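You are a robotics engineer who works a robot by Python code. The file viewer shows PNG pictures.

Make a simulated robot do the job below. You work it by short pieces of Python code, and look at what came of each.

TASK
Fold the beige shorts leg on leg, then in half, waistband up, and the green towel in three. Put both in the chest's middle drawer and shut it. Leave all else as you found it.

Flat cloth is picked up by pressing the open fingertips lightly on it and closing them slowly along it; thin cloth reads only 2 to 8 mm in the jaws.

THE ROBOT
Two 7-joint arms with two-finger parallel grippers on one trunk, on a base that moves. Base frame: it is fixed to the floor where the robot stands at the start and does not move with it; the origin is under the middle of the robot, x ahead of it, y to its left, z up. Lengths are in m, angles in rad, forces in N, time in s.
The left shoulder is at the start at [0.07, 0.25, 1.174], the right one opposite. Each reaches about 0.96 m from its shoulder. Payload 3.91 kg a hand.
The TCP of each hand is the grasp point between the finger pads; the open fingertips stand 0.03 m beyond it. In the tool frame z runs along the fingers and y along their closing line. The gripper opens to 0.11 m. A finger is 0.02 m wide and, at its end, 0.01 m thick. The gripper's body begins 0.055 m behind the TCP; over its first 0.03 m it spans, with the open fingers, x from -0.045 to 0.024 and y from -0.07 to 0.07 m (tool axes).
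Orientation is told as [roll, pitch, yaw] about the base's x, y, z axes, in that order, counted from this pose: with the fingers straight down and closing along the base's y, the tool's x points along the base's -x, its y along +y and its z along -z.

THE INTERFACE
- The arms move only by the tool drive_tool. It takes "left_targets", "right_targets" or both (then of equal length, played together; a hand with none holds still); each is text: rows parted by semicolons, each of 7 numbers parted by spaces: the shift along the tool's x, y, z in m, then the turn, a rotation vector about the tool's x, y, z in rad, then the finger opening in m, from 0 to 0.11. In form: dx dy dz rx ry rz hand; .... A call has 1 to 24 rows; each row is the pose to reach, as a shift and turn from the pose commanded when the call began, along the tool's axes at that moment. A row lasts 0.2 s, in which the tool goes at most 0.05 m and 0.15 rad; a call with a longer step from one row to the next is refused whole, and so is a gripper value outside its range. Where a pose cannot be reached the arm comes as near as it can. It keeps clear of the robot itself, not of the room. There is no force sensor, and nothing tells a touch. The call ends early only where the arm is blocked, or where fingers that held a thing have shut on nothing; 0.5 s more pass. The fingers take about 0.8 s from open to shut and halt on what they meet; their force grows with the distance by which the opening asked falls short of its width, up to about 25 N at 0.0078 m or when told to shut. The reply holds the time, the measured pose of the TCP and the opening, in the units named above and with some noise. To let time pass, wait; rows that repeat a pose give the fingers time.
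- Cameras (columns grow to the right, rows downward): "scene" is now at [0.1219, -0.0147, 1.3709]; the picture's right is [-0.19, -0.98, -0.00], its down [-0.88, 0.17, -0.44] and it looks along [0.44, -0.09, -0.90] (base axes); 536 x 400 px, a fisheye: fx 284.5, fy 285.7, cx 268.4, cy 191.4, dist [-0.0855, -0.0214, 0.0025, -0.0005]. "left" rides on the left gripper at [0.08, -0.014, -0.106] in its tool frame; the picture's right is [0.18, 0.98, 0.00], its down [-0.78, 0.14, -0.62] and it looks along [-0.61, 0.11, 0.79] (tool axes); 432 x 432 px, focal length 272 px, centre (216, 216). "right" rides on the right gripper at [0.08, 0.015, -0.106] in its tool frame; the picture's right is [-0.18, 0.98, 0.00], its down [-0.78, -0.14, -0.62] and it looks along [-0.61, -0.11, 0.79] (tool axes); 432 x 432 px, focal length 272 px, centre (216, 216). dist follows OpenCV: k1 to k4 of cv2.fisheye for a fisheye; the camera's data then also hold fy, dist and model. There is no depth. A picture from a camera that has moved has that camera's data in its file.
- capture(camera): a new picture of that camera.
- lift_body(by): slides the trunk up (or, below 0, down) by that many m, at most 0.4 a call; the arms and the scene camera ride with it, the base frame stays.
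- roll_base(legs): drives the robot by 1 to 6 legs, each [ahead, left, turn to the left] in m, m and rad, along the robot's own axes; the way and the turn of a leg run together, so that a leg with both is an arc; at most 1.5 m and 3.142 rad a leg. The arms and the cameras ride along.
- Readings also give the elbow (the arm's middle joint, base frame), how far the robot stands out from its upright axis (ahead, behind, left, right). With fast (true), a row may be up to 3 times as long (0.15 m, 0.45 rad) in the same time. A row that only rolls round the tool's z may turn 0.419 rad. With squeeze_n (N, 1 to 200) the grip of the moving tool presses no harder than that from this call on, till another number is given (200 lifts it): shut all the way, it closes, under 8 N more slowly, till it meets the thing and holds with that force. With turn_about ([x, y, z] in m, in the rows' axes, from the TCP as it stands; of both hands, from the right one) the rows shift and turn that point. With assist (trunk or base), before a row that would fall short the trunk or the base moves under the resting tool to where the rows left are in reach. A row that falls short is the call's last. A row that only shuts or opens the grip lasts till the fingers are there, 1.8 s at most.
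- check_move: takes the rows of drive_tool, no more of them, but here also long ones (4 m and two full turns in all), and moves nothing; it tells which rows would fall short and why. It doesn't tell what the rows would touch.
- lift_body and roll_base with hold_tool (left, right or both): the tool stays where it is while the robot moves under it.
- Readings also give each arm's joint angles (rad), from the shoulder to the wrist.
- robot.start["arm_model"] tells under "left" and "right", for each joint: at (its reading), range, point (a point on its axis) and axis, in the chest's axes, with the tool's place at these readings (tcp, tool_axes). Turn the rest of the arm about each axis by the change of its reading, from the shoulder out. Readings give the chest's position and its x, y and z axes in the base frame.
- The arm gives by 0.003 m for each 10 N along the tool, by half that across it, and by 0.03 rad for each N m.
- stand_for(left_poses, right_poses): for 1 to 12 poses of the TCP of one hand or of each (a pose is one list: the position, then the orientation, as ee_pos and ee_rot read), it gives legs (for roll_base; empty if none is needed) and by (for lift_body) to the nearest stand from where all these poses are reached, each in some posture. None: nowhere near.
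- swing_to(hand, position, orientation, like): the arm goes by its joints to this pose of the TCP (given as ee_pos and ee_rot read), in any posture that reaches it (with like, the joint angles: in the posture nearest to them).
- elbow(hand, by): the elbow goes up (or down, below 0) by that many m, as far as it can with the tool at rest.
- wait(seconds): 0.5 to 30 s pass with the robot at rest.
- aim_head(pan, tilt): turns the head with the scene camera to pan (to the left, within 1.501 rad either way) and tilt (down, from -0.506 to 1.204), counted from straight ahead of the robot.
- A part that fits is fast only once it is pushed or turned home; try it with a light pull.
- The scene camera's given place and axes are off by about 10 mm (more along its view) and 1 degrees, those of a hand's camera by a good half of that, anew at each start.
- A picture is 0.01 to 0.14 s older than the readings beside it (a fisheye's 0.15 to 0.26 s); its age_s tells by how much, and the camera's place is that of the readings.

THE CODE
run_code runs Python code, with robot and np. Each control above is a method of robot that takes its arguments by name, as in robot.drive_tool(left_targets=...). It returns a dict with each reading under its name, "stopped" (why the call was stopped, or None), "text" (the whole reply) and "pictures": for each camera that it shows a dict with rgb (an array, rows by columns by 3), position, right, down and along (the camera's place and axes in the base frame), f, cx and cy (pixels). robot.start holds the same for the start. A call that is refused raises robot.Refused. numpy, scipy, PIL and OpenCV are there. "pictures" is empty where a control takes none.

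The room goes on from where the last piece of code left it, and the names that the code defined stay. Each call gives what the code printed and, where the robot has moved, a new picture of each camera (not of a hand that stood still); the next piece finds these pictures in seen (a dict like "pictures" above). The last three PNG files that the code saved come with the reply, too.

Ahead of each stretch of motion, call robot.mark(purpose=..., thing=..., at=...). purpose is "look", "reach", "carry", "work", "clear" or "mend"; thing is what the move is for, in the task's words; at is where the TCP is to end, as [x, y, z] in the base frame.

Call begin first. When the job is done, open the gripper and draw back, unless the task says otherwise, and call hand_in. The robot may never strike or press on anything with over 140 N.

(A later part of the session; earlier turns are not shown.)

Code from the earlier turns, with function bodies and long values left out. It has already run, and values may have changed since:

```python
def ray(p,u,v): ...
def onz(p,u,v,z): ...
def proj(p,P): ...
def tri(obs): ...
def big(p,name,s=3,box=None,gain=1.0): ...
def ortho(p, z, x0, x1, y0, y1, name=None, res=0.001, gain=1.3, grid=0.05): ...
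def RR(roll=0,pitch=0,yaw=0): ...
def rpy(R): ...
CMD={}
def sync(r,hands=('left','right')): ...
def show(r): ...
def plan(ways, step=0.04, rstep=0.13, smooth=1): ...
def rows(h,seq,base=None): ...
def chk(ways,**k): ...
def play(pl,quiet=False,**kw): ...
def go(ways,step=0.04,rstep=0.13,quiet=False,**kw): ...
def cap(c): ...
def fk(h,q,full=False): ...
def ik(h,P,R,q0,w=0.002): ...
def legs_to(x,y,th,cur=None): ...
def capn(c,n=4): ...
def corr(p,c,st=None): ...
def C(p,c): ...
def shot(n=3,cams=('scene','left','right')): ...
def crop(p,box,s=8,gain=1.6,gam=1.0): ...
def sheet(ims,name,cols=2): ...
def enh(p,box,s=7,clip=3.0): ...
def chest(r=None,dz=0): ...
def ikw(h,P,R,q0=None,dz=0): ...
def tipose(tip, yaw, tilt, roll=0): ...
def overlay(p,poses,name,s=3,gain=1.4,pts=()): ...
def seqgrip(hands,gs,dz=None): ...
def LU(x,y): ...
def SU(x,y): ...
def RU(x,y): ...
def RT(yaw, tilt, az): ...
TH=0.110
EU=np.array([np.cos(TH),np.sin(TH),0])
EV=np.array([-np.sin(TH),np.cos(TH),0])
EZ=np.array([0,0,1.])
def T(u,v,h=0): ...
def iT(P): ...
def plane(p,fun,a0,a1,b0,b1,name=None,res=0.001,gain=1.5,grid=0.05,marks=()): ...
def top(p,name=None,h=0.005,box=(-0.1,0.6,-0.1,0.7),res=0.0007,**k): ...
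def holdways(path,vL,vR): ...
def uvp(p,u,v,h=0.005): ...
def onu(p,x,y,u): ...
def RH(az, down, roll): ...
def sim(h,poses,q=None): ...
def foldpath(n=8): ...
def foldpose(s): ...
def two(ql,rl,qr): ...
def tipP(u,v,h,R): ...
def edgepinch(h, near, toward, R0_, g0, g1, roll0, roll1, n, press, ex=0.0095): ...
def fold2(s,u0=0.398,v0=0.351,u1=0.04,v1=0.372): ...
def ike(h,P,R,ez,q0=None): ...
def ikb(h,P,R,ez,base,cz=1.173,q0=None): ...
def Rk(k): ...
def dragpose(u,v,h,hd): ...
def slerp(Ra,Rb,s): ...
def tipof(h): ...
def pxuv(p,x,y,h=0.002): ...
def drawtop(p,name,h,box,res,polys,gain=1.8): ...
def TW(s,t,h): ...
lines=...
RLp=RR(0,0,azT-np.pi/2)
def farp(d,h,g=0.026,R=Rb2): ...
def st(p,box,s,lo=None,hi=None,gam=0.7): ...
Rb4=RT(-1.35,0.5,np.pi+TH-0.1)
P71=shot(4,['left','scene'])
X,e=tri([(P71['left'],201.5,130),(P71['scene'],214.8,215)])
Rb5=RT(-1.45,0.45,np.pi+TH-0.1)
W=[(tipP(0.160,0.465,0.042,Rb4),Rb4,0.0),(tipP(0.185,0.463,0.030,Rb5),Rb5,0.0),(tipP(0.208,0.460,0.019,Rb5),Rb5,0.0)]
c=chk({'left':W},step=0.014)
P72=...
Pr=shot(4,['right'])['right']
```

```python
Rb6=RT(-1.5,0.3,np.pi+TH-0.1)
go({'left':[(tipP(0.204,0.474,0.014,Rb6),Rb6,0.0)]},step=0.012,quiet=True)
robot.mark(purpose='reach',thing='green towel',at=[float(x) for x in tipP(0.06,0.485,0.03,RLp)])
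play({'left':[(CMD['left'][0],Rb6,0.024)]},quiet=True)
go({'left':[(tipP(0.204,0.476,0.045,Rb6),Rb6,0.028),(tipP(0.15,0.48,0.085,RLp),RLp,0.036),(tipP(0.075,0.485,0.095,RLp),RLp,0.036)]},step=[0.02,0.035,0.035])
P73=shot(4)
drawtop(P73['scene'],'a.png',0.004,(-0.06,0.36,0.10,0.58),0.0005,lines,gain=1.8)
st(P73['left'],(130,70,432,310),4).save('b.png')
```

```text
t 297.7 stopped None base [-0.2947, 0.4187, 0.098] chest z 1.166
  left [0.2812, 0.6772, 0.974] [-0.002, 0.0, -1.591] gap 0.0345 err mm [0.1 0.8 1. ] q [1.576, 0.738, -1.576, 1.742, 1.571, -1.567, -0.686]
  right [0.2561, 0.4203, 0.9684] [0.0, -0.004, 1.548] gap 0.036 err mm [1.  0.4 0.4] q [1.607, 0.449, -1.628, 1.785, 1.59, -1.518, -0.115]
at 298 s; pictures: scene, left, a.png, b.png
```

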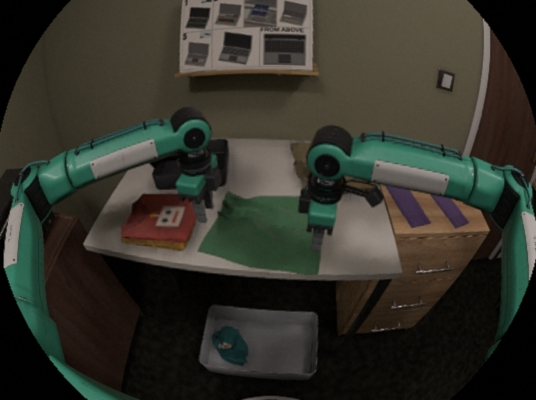

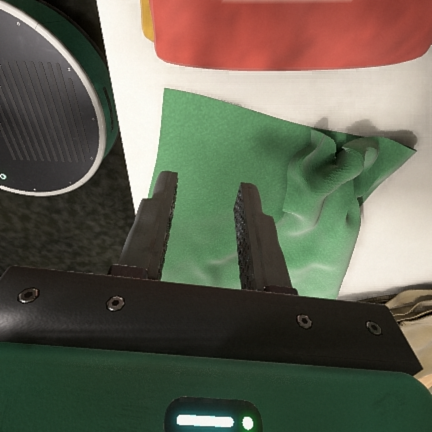

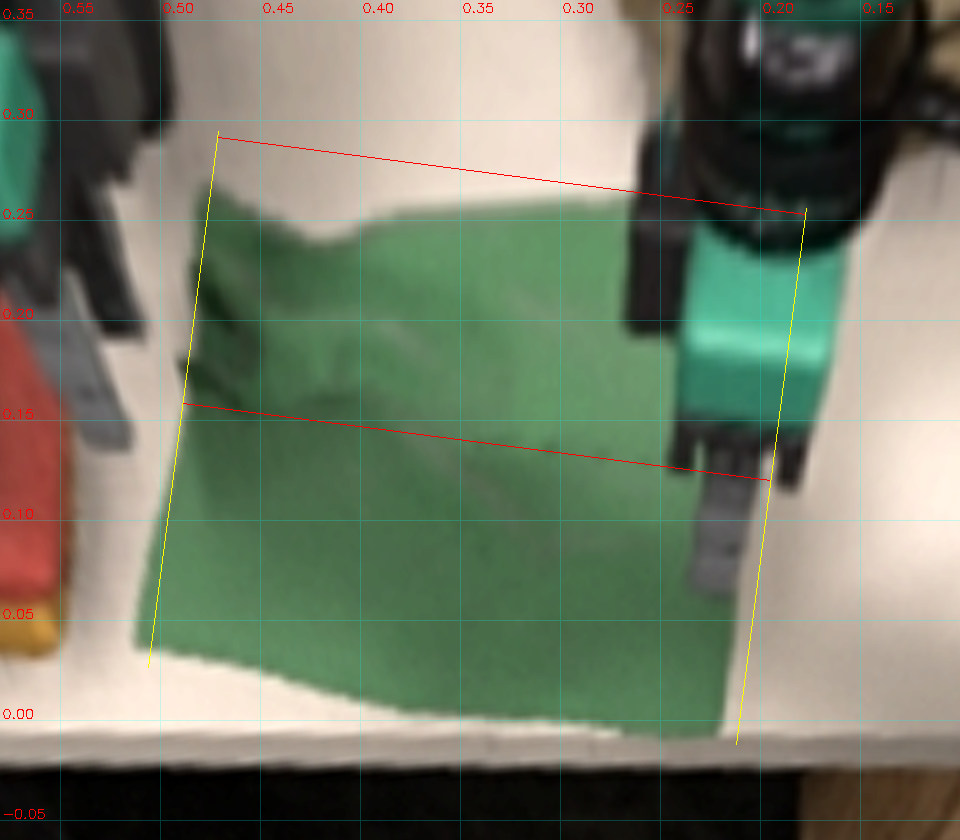

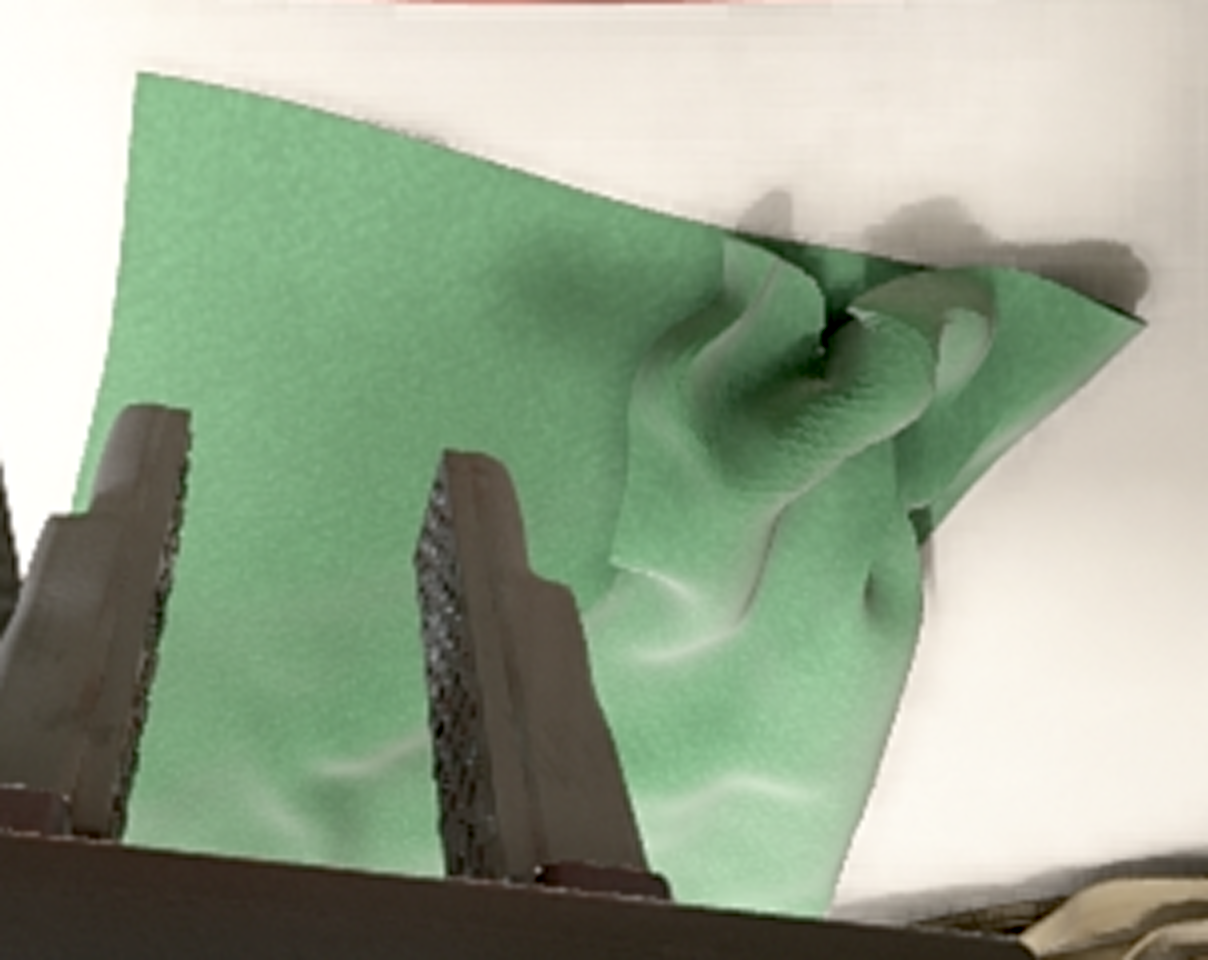

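```python
print('hem corners',pxuv(P73['left'],164,88),pxuv(P73['right'],*proj(P73['right'],T(-0.008,0.22,0.002))))
def Rsw(h,th,az=TH): return RT(az+(np.pi/2 if h=='right' else -np.pi/2),th,az)
def upose(h,u,v,z,th,g,az=TH):
    R=Rsw(h,th,az); up=np.r_[np.cos(az)*np.cos(th),np.sin(az)*np.cos(th),np.sin(th)]
    return (T(u,v,z)-R[:,2]*0.03-up*g/2,R,g)
WL=[upose('left',0.045,0.489,0.10,0.5,0.08),upose('left',0.04,0.489,0.06,0.75,0.106),upose('left',0.062,0.489,0.012,0.75,0.106),upose('left',0.065,0.489,-0.002,0.75,0.106)]
WR=[upose('right',0.015,0.239,0.085,0.5,0.055),upose('right',0.005,0.239,0.05,0.8,0.065),upose('right',0.021,0.239,0.012,0.85,0.065),upose('right',0.024,0.239,-0.002,0.85,0.065)]
for h,W in (('left',WL),('right',WR)):
    for P,R,g in W:
        y=R[:,1]*np.sign(R[:,1]@EU); print(h,'lower tip',np.round(iT(P+R[:,2]*0.03-y*g/2),3))
    sim(h,[w[:2] for w in W]+[upose(h,0.005,0.49 if h=='left' else 0.236,0.008,1.0,0.0)[:2]])
c=chk({'left':WL,'right':WR})
```

```text
hem corners [0.0402 0.5173 0.002 ] [-0.008  0.22   0.002]
left lower tip [-0.025  0.489  0.062]
left lower tip [-0.038  0.489 -0.012]
left lower tip [-0.016  0.489 -0.06 ]
left lower tip [-0.013  0.489 -0.074]
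left [ 1.45  0.93 -1.57  2.27  0.96 -1.44 -0.18] 0.0 elbow [-0.2   0.85  0.29] wrist [-0.1   0.49  0.27]
left [ 1.26  0.95 -1.68  2.35  0.42 -1.4  -0.  ] 0.0 elbow [-0.21  0.85  0.24] wrist [-0.15  0.49  0.18]
left [ 1.2   0.91 -1.72  2.23  0.34 -1.31  0.01] 0.0 elbow [-0.21  0.84  0.22] wrist [-0.13  0.49  0.14]
left [ 1.18  0.9  -1.73  2.2   0.31 -1.29  0.02] 0.0 elbow [-0.21  0.84  0.21] wrist [-0.12  0.49  0.12]
left [ 1.13  0.94 -1.75  2.35 -0.02 -1.41  0.12] 0.0 elbow [-0.22  0.85  0.21] wrist [-0.18  0.49  0.13]
right lower tip [-0.033  0.239  0.059]
right lower tip [-0.04   0.239  0.003]
right lower tip [-0.022  0.239 -0.037]
right lower tip [-0.019  0.239 -0.051]
right [ 1.58  0.47 -1.74  2.15  0.99 -1.5   0.16] 0.0 elbow [-0.09 -0.13  0.32] wrist [-0.11  0.24  0.26]
right [ 1.47  0.42 -1.91  2.24  0.49 -1.61  0.38] 0.0 elbow [-0.09 -0.11  0.27] wrist [-0.18  0.24  0.18]
right [ 1.41  0.4  -1.99  2.16  0.36 -1.56  0.4 ] 0.0 elbow [-0.09 -0.1   0.25] wrist [-0.17  0.24  0.13]
right [ 1.39  0.4  -2.    2.13  0.33 -1.54  0.41] 0.0 elbow [-0.09 -0.1   0.24] wrist [-0.16  0.24  0.12]
right [ 1.42  0.39 -2.03  2.19  0.21 -1.65  0.44] 0.0 elbow [-0.09 -0.1   0.25] wrist [-0.18  0.24  0.13]
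8 rows: every row is in reach
at 298 s; pictures: scene
```

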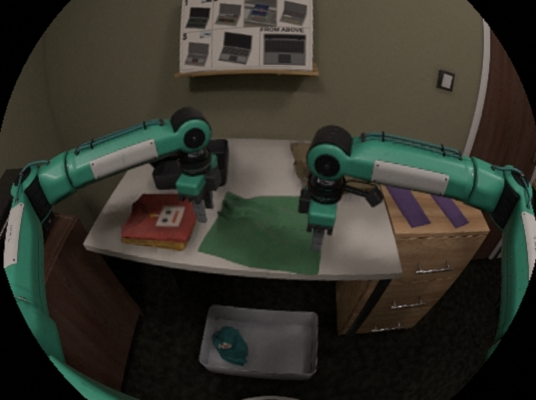

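```python
WL=[(P+EV*0.003,R,g) for P,R,g in WL]
robot.mark(purpose='mend',thing='green towel',at=[float(x) for x in WL[-1][0]])
go({'left':WL,'right':WR},step=[0.04,0.035,0.025,0.008],rstep=0.13)
P74=shot(4)
sheet([st(P74['left'],(60,60,380,300),3),st(P74['right'],(60,60,380,300),3)],'a.png')
```

```text
t 300.3 stopped None base [-0.2948, 0.4186, 0.098] chest z 1.1664
  left [0.2118, 0.6763, 0.8324] [0.747, 0.002, -1.461] gap 0.1061 err mm [0.3 0.5 0.6] q [1.246, 0.906, -1.812, 2.208, 0.318, -1.267, 0.061]
  right [0.2149, 0.4219, 0.8431] [-0.855, -0.002, 1.677] gap 0.0655 err mm [1.2 0.4 1.7] q [1.445, 0.37, -2.054, 2.133, 0.354, -1.532, 0.466]
at 300 s; pictures: scene, right, left, a.png
```

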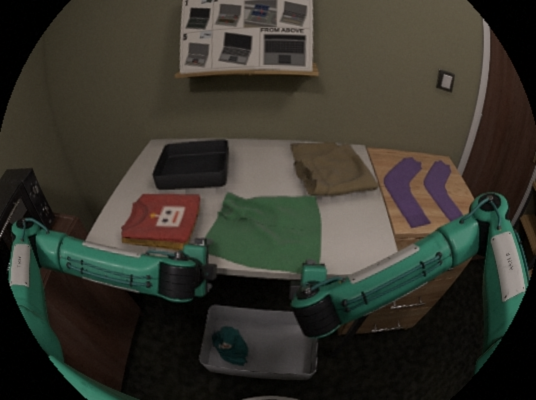

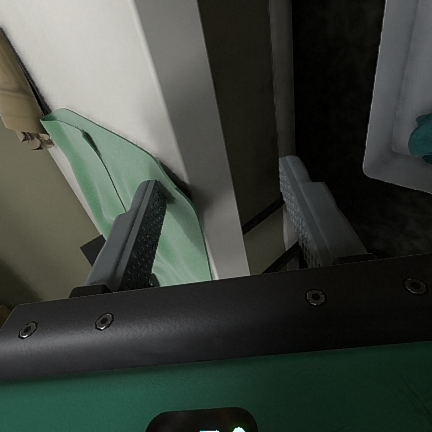

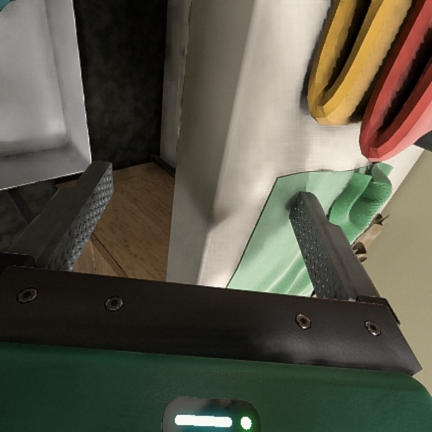

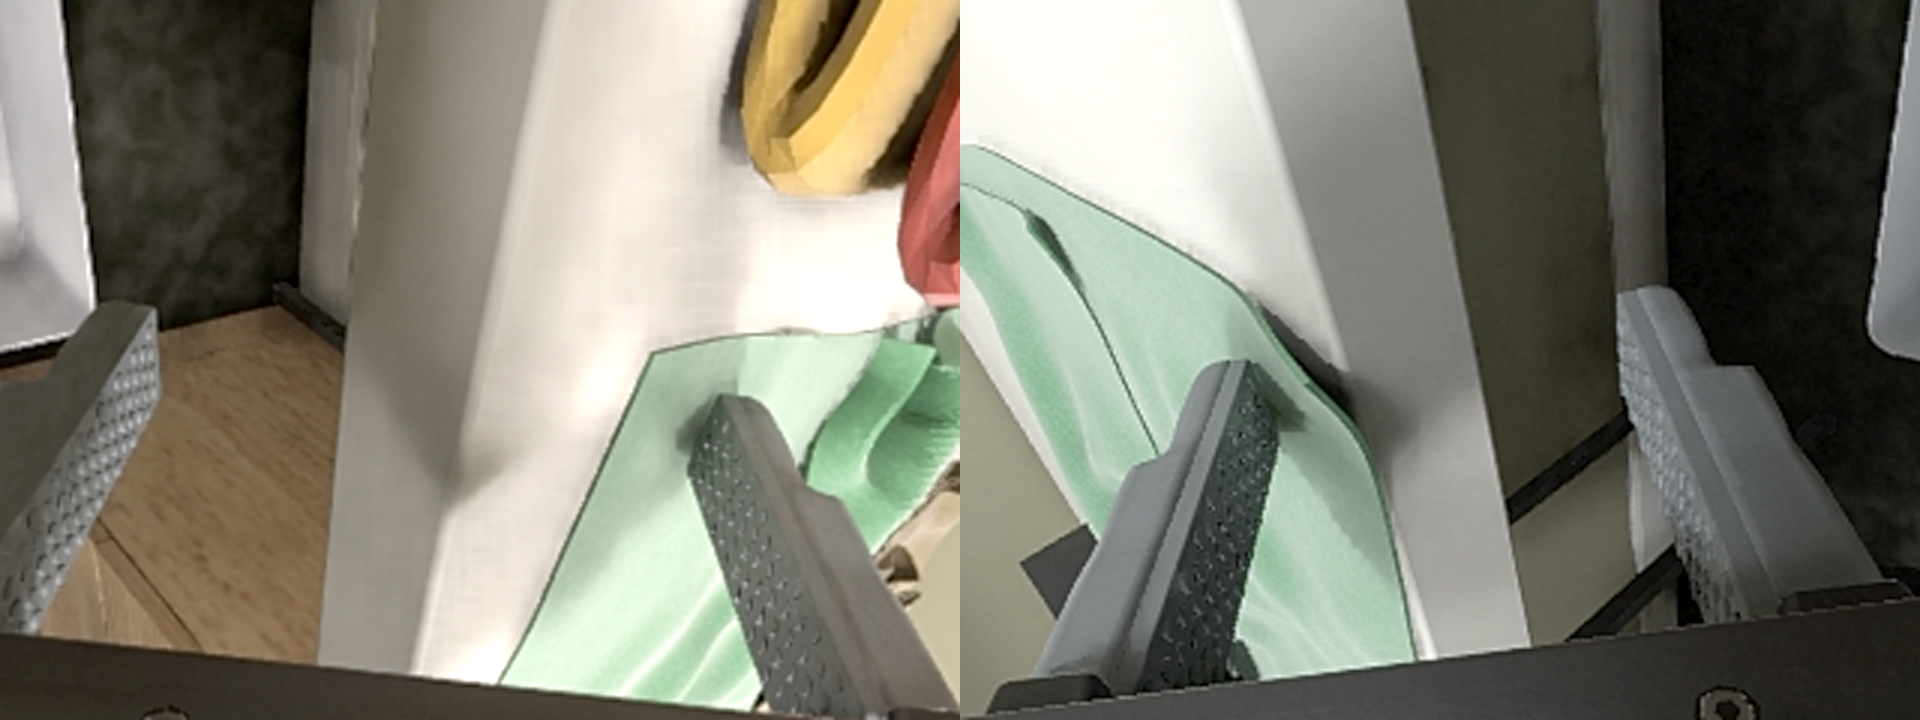

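```python
WL=[upose('left',0.065,0.492,-0.004,0.75,0.106),upose('left',0.036,0.493,-0.004,0.8,0.106),upose('left',0.006,0.493,-0.004,0.85,0.106)]
WR=[upose('right',0.024,0.239,-0.002,0.85,0.065),upose('right',0.015,0.238,-0.002,0.88,0.065),upose('right',0.006,0.237,-0.002,0.9,0.065)]
go({'left':WL,'right':WR},step=[0.003,0.013,0.013])
P75=shot(4)
sheet([st(P75['left'],(60,60,380,300),3),st(P75['right'],(60,60,380,300),3)],'a.png')
drawtop(P75['scene'],'b.png',0.002,(-0.08,0.34,0.10,0.58),0.0005,[],gain=1.8)
```

```text
t 301.9 stopped None base [-0.2947, 0.4187, 0.098] chest z 1.1668
  left [0.1554, 0.6714, 0.8258] [0.857, 0.002, -1.461] gap 0.1067 err mm [0.9 0.9 1.8] q [1.147, 0.937, -1.878, 2.339, 0.038, -1.384, 0.178]
  right [0.1974, 0.4182, 0.8408] [-0.907, -0.003, 1.681] gap 0.0655 err mm [1.1 0.7 1.6] q [1.421, 0.36, -2.086, 2.173, 0.272, -1.604, 0.508]
at 302 s; pictures: scene, right, left, a.png, b.png
```

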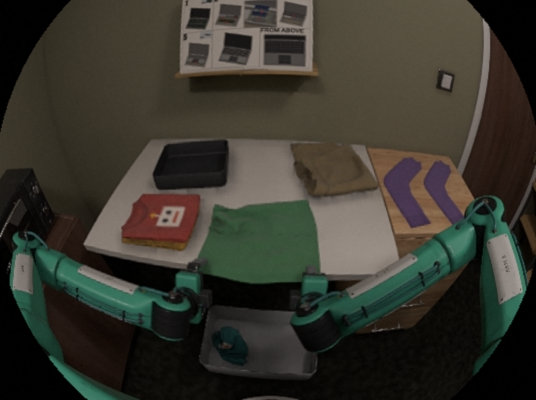

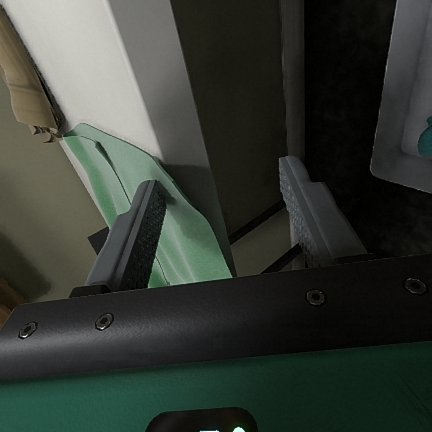

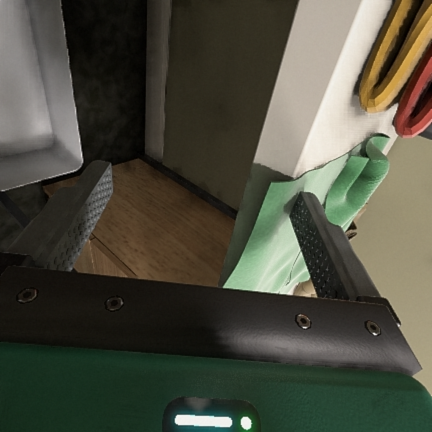

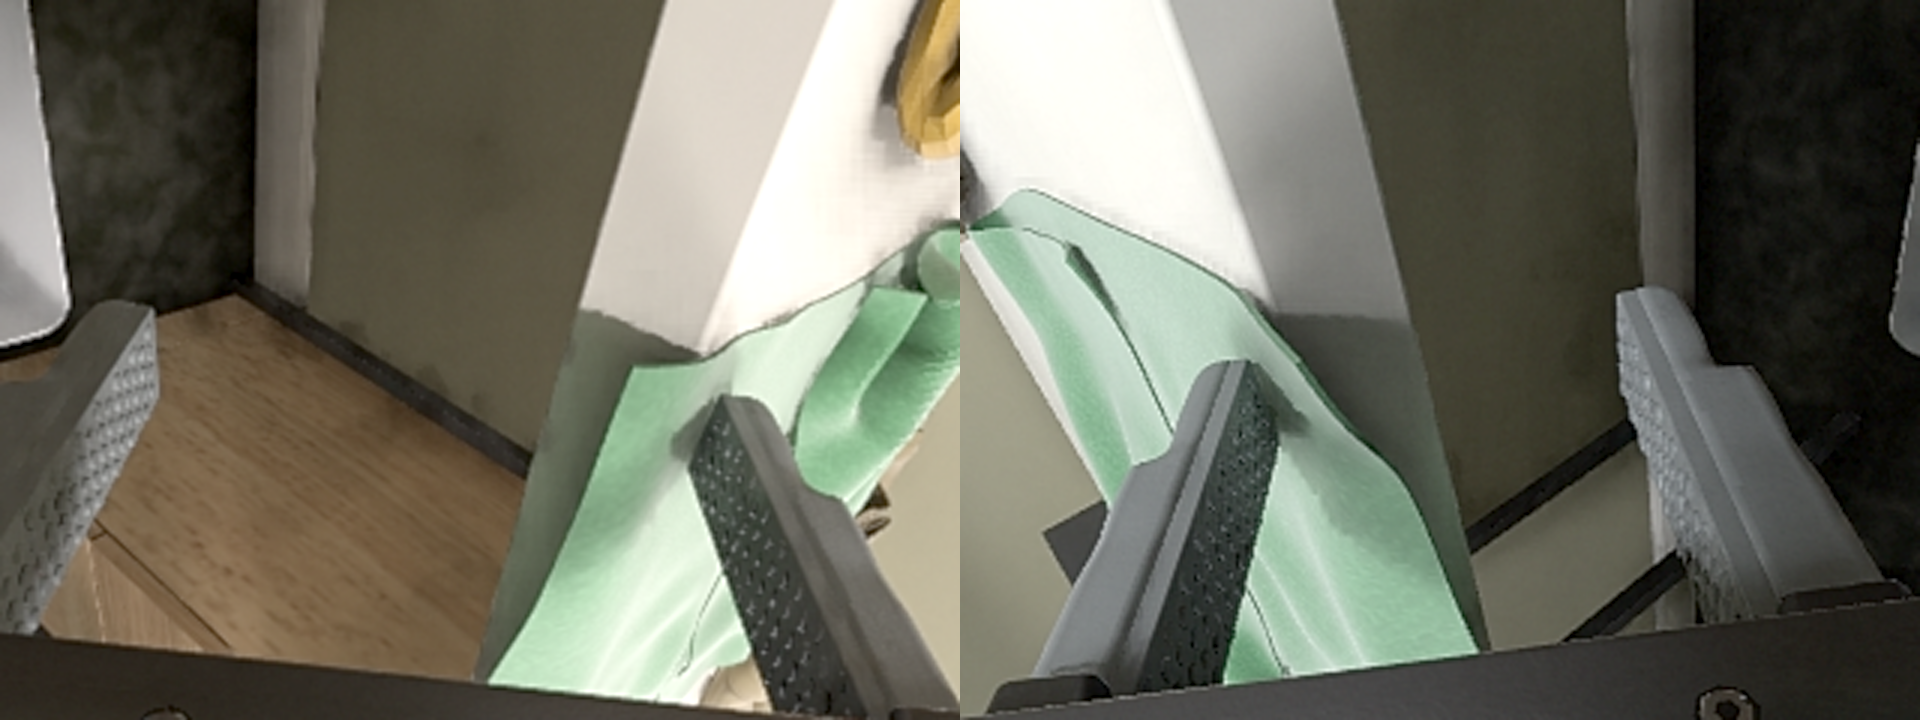

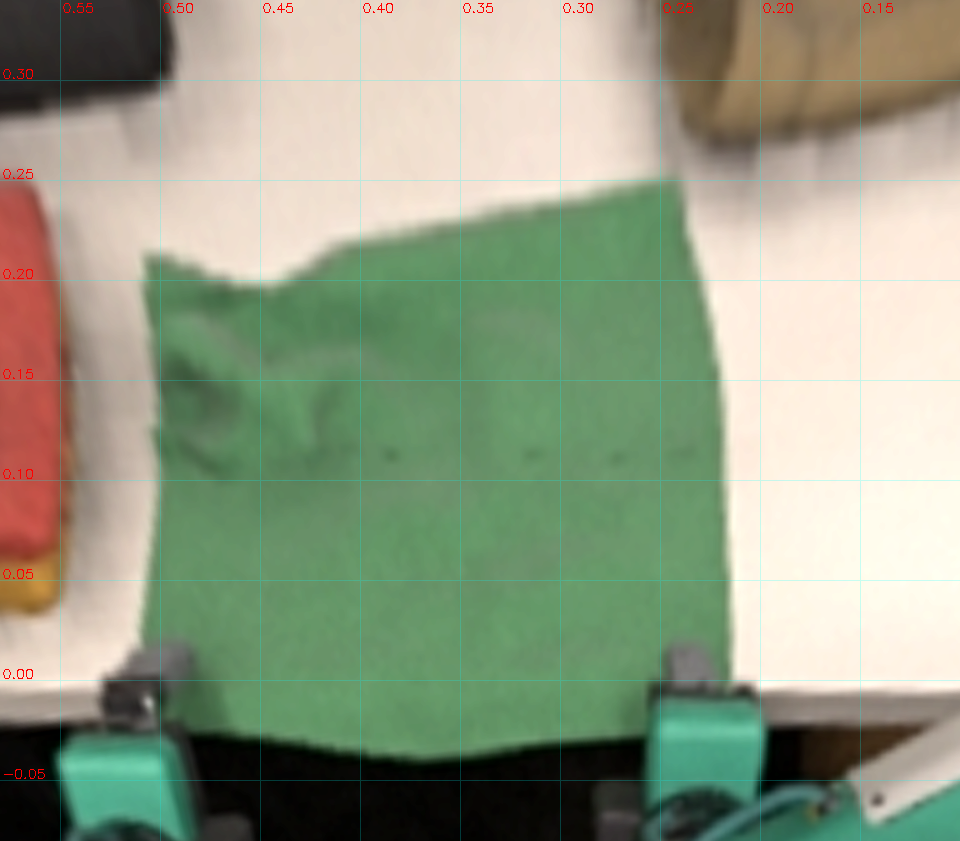

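```python
gl=[0.106,0.088,0.068,0.048,0.03,0.015,0.0]; gr=[0.065,0.056,0.046,0.036,0.026,0.015,0.0]
zs=[0.004,0.009,0.011,0.011,0.011,0.011,0.011]; us=[0.005,0.003,0.002,0.002,0.002,0.002,0.002]
SL=[upose('left',u,0.493,z-0.001,0.85+0.1*min(1,i/2),g) for i,(u,z,g) in enumerate(zip(us,zs,gl))]
SR=[upose('right',u-0.002,0.237,z,0.9+0.05*min(1,i/2),g) for i,(u,z,g) in enumerate(zip(us,zs,gr))]
robot.mark(purpose='reach',thing='green towel',at=[float(x) for x in SL[-1][0]])
play({'left':SL,'right':SR})
P76=shot(4,['left','right'])
sheet([st(P76['left'],(120,90,320,290),4),st(P76['right'],(120,90,320,290),4)],'a.png')
```

```text
t 304.0 stopped None base [-0.2947, 0.4187, 0.098] chest z 1.1669
  left [0.1839, 0.6749, 0.876] [0.949, -0.002, -1.461] gap 0.0104 err mm [0.5 1.2 0.5] q [1.232, 0.953, -1.836, 2.361, 0.063, -1.391, 0.148]
  right [0.2104, 0.4194, 0.877] [-0.949, 0.0, 1.683] gap 0.0081 err mm [0.9 0.4 0.5] q [1.484, 0.372, -2.053, 2.201, 0.302, -1.62, 0.482]
at 304 s; pictures: scene, right, left, a.png
```

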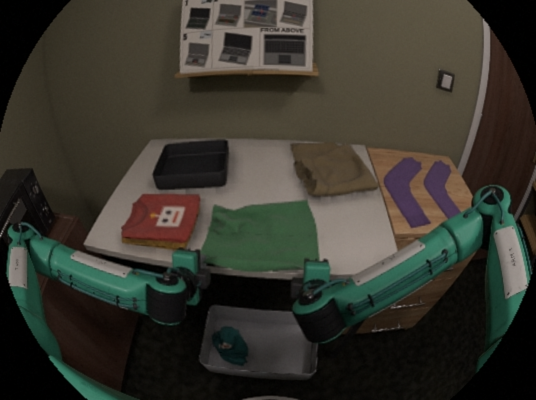

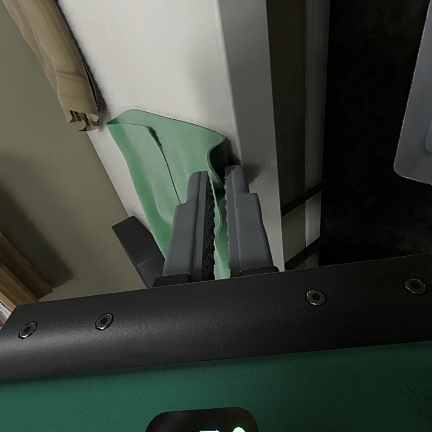

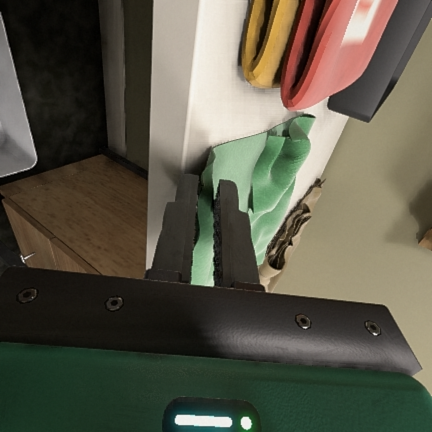

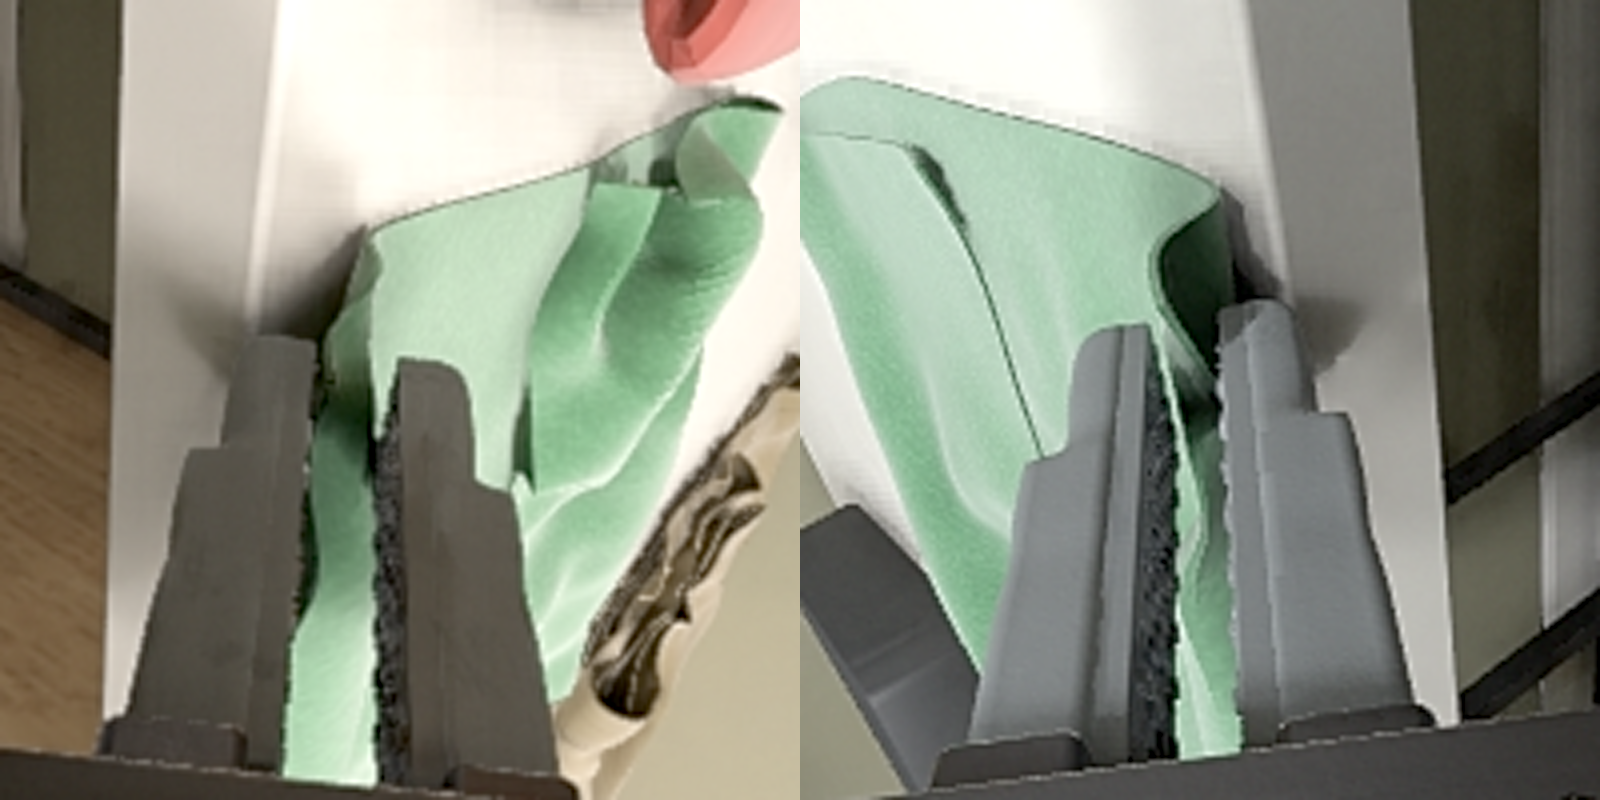

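```python
r=robot.capture(camera='left'); print(r['left_gripper_opening'] if 'left_gripper_opening' in r else [k for k in r.keys()])
P76=shot(8,['left','right'])
sheet([st(P76['left'],(170,130,260,230),9,gam=0.6),st(P76['right'],(180,120,270,220),9,gam=0.6)],'a.png')
print(r['text'][:900])
```

```text
['stopped', 'text', 'taken', 'pictures']
taken
at 304 s; pictures: a.png
```

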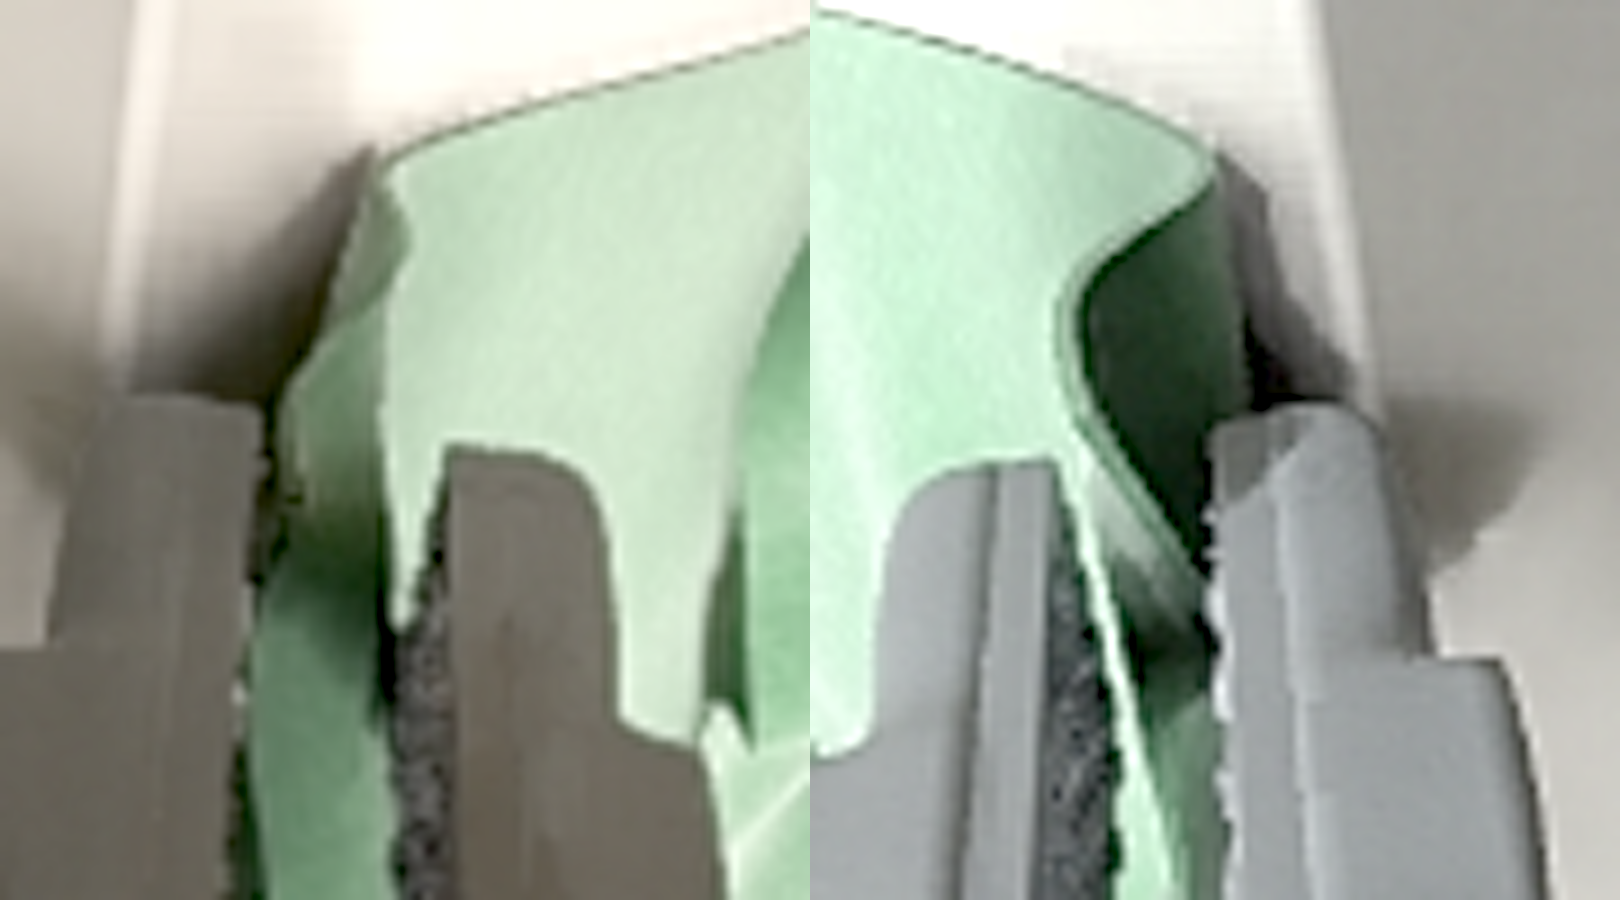

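```python
play({h:[(CMD[h][0]+EZ*0.006+EU*0.001,CMD[h][1],0.0)]*2 for h in ('left','right')})
P77=shot(6,['left','right'])
sheet([st(P77['left'],(170,130,260,230),9,gam=0.6),st(P77['right'],(180,120,270,220),9,gam=0.6)],'a.png')
```

```text
t 304.7 stopped None base [-0.2947, 0.4187, 0.098] chest z 1.1669
  left [0.1851, 0.6744, 0.8815] [0.948, -0.002, -1.461] gap 0.0104 err mm [0.7 0.6 0. ] q [1.241, 0.955, -1.827, 2.368, 0.08, -1.396, 0.141]
  right [0.2119, 0.419, 0.8825] [-0.949, 0.0, 1.683] gap 0.0081 err mm [ 1.4 -0.1  0. ] q [1.492, 0.377, -2.044, 2.206, 0.312, -1.62, 0.475]
at 305 s; pictures: scene, right, left, a.png
```

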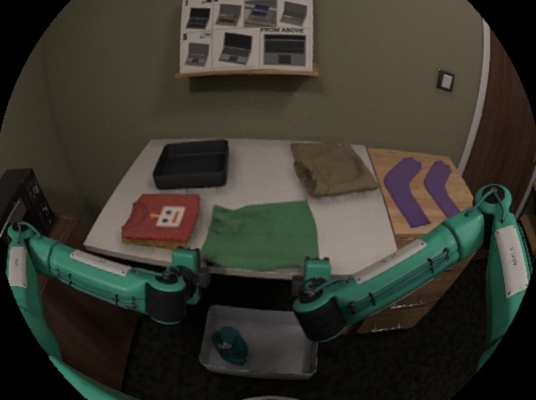

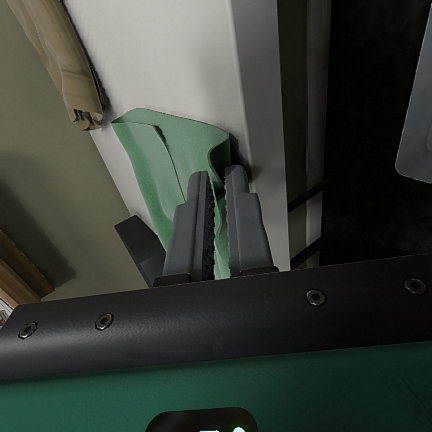

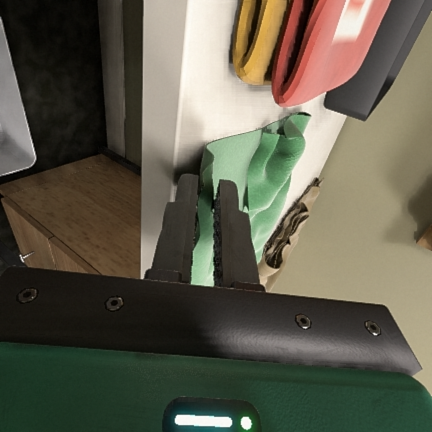

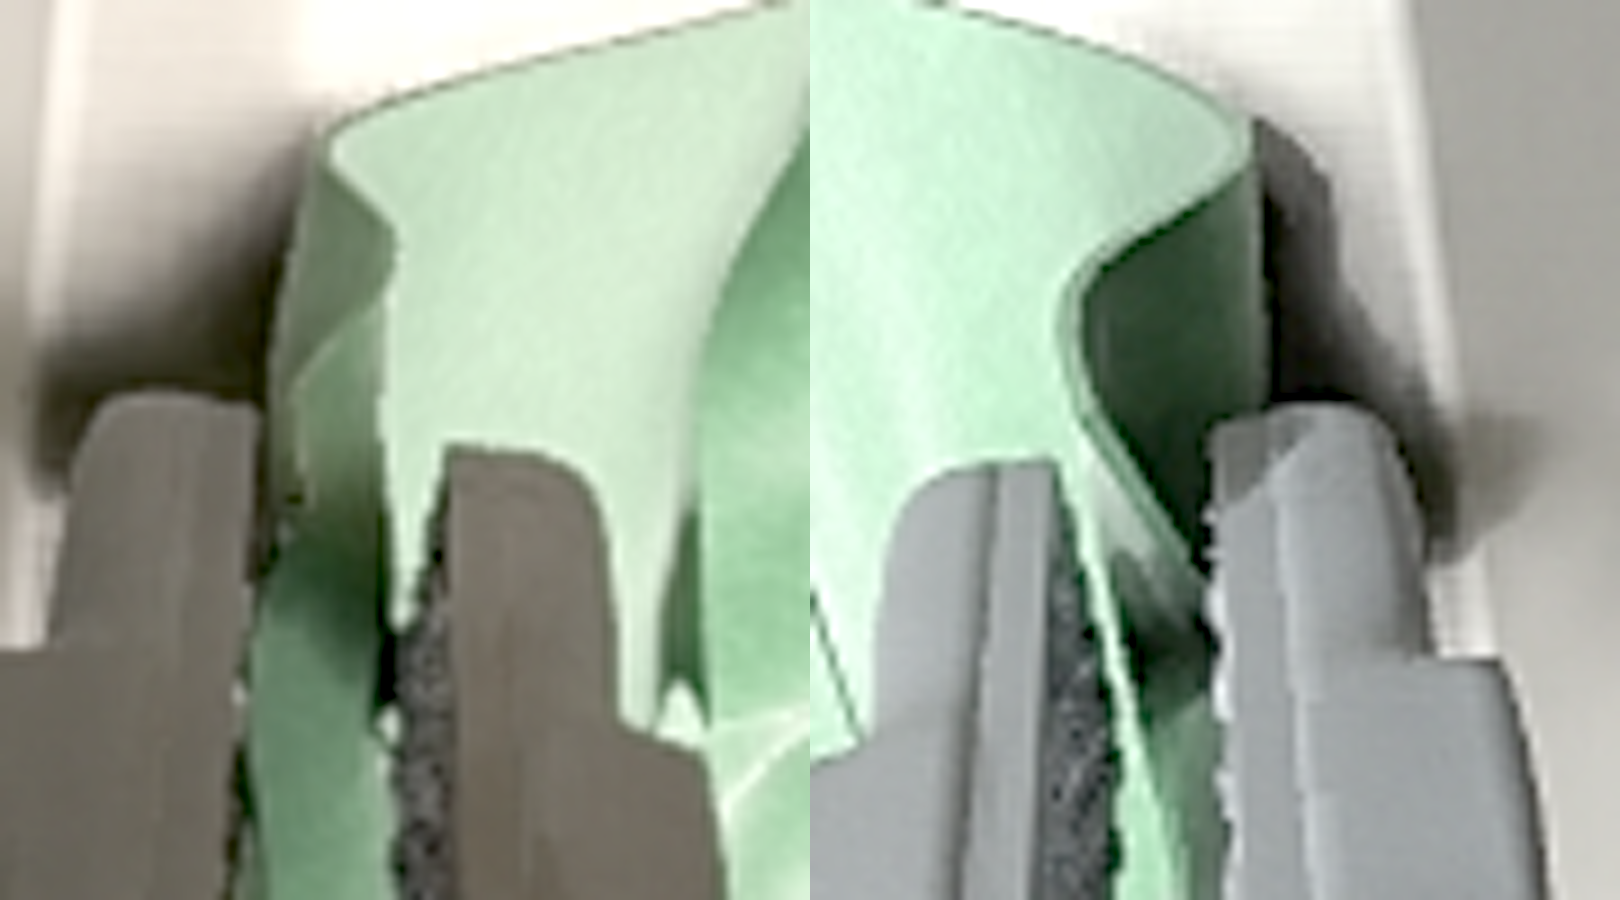

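```python
def both(u,h,th,vl,vr,du=0,dh=0,az=TH,g=0):
    Rl,Rr=Rsw('left',th,az),Rsw('right',th,az)
    return (tipP(u+du,vl,h+dh,Rl),Rl,g),(tipP(u,vr,h,Rr),Rr,g)
W=[both(-0.01,0.06,0.75,0.491,0.235),both(-0.035,0.14,0.5,0.486,0.23),both(-0.065,0.24,0.4,0.479,0.223),both(-0.095,0.35,0.4,0.472,0.216)]
ways={'left':[w[0] for w in W],'right':[w[1] for w in W]}
c=chk(ways,step=0.03)
if 'short' not in c['text']:
    robot.mark(purpose='mend',thing='green towel',at=[float(x) for x in W[-1][1][0]])
    go(ways,step=[0.02,0.03,0.035,0.035])
    P78=shot(4)
    big(P78['scene'],'a.png',4,(130,100,380,350),2.2)
    sheet([st(P78['left'],(80,20,320,290),3),st(P78['right'],(120,20,360,290),3)],'b.png')
```

```text
12 rows: every row is in reach
t 308.1 stopped None base [-0.2947, 0.4187, 0.098] chest z 1.166
  left [0.1016, 0.6437, 1.2265] [0.403, 0.003, -1.463] gap 0.0104 err mm [-0.3  0.2  0.9] q [2.046, 0.859, -1.293, 2.265, 1.82, -1.799, -0.122]
  right [0.1294, 0.3884, 1.2256] [-0.402, 0.0, 1.682] gap 0.0087 err mm [-0.7 -0.7 -0. ] q [2.056, 0.524, -1.33, 2.152, 1.785, -1.759, 0.073]
at 311 s; pictures: scene, right, left, a.png, b.png
```

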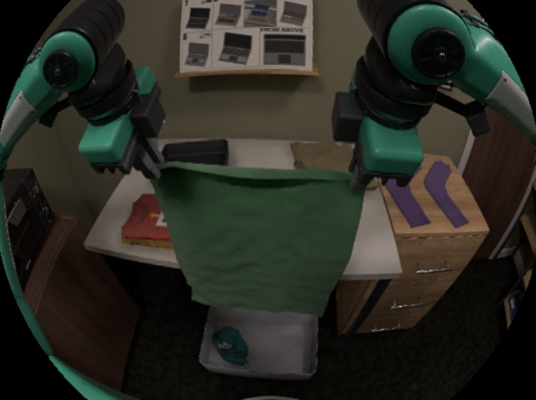

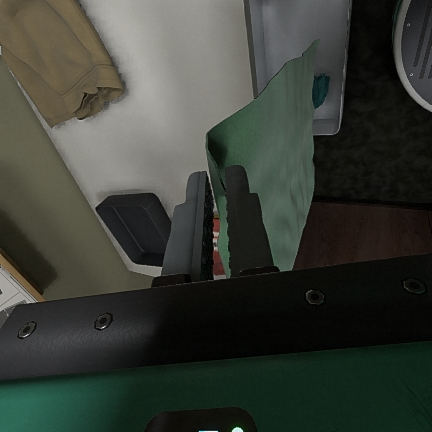

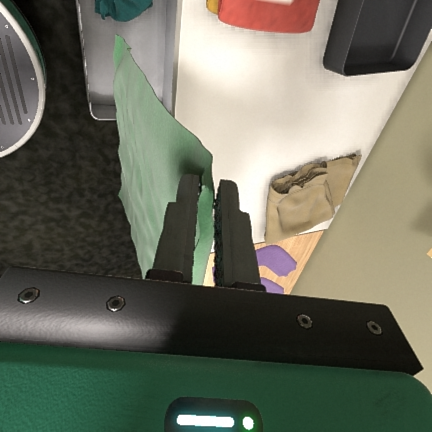

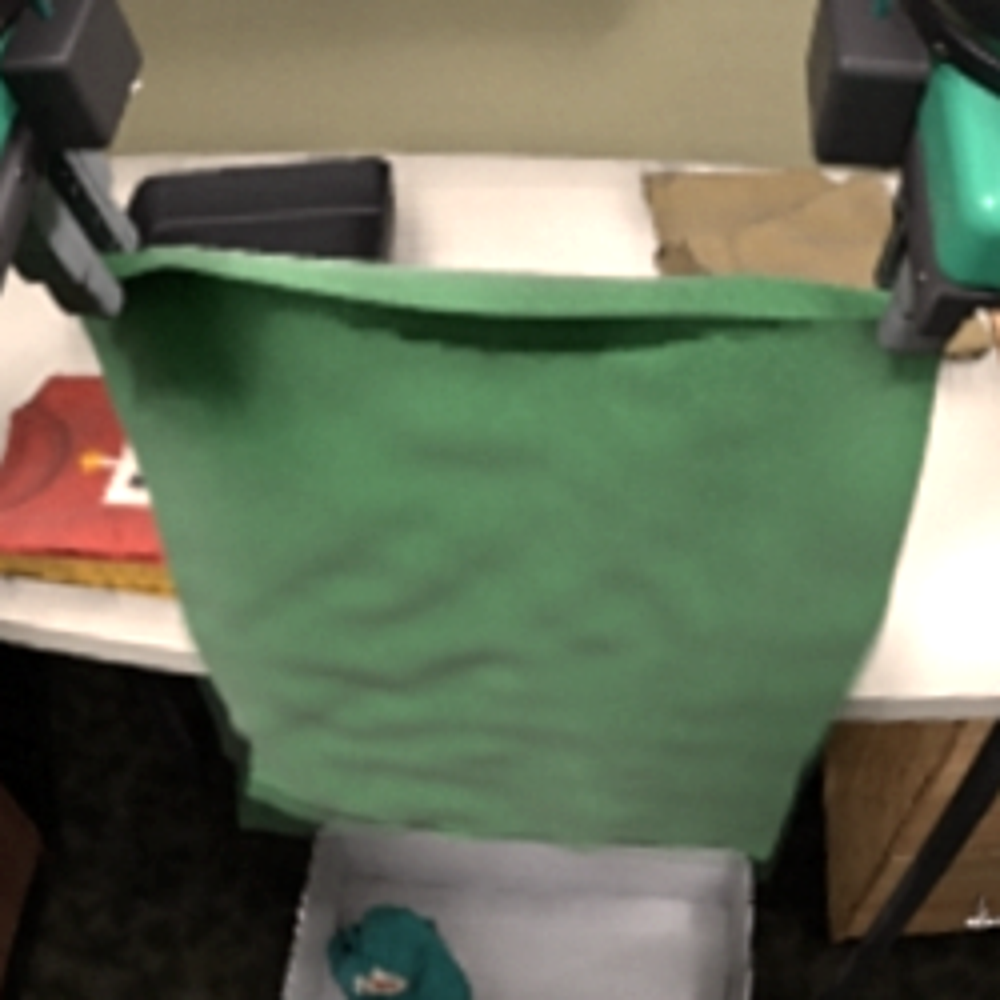

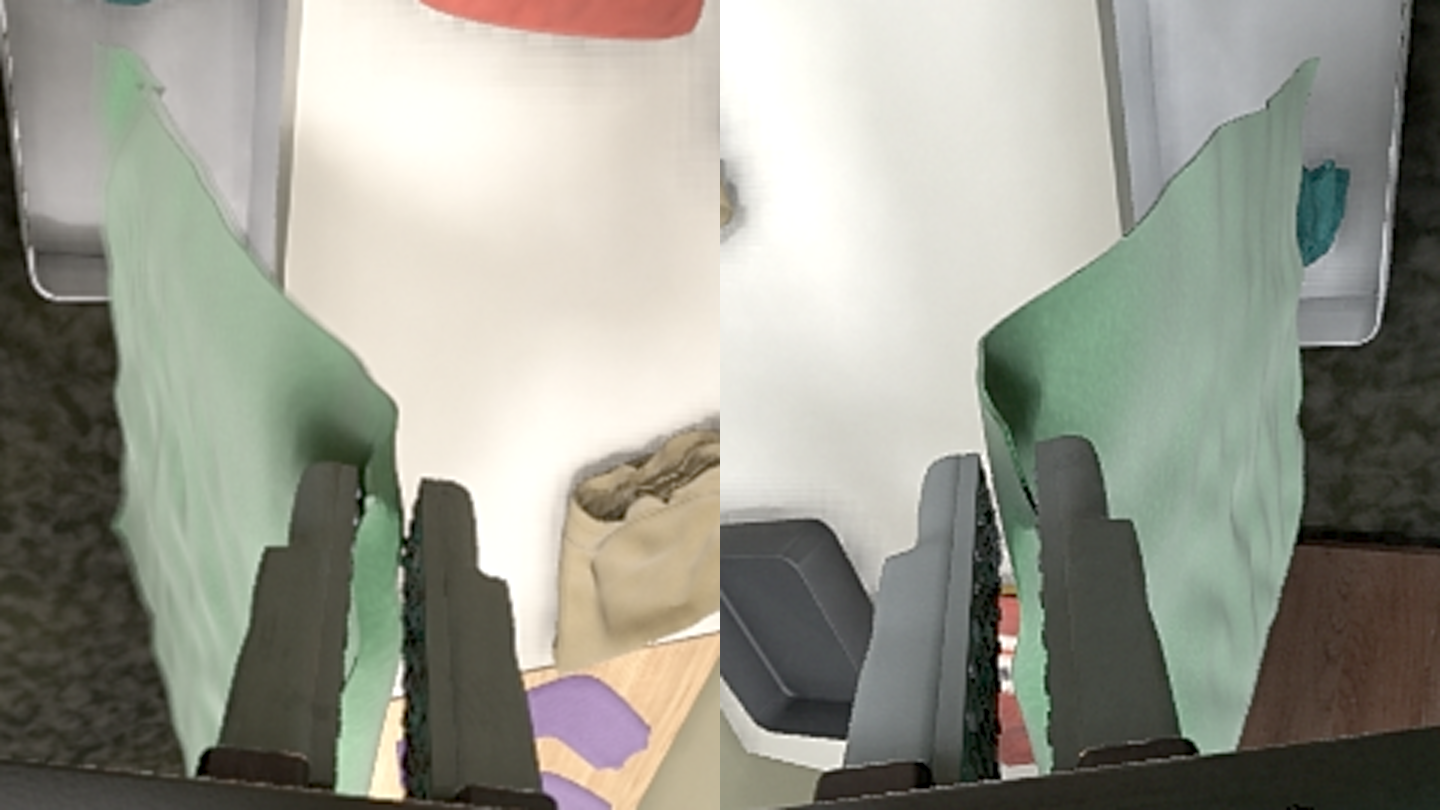

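```python
P78=shot(4)
ps,pr,pl_=P78['scene'],P78['right'],P78['left']
sheet([st(ps,(175,285,215,325),10),st(pl_,(95,15,135,55),10),st(ps,(300,295,340,335),10),st(pr,(300,20,340,60),10)],'a.png')
for nm,o,h in [('R',[(ps,321.5,315),(pr,319,38.5)],'right'),('L',[(ps,189.5,306.5),(pl_,114,35)],'left')]:
    X,e=tri(o); print(nm,np.round(iT(X),3),e,np.linalg.norm(X-tipof(h)))
```

```text
R [-0.102  0.208 -0.026] [array([0.7, 0.6]), array([-1. ,  1.5])] 0.37572611645611126
L [-0.104  0.501 -0.018] [array([ 2., -2.]), array([-4.5, -4. ])] 0.3696149126939225
at 311 s; pictures: a.png
```

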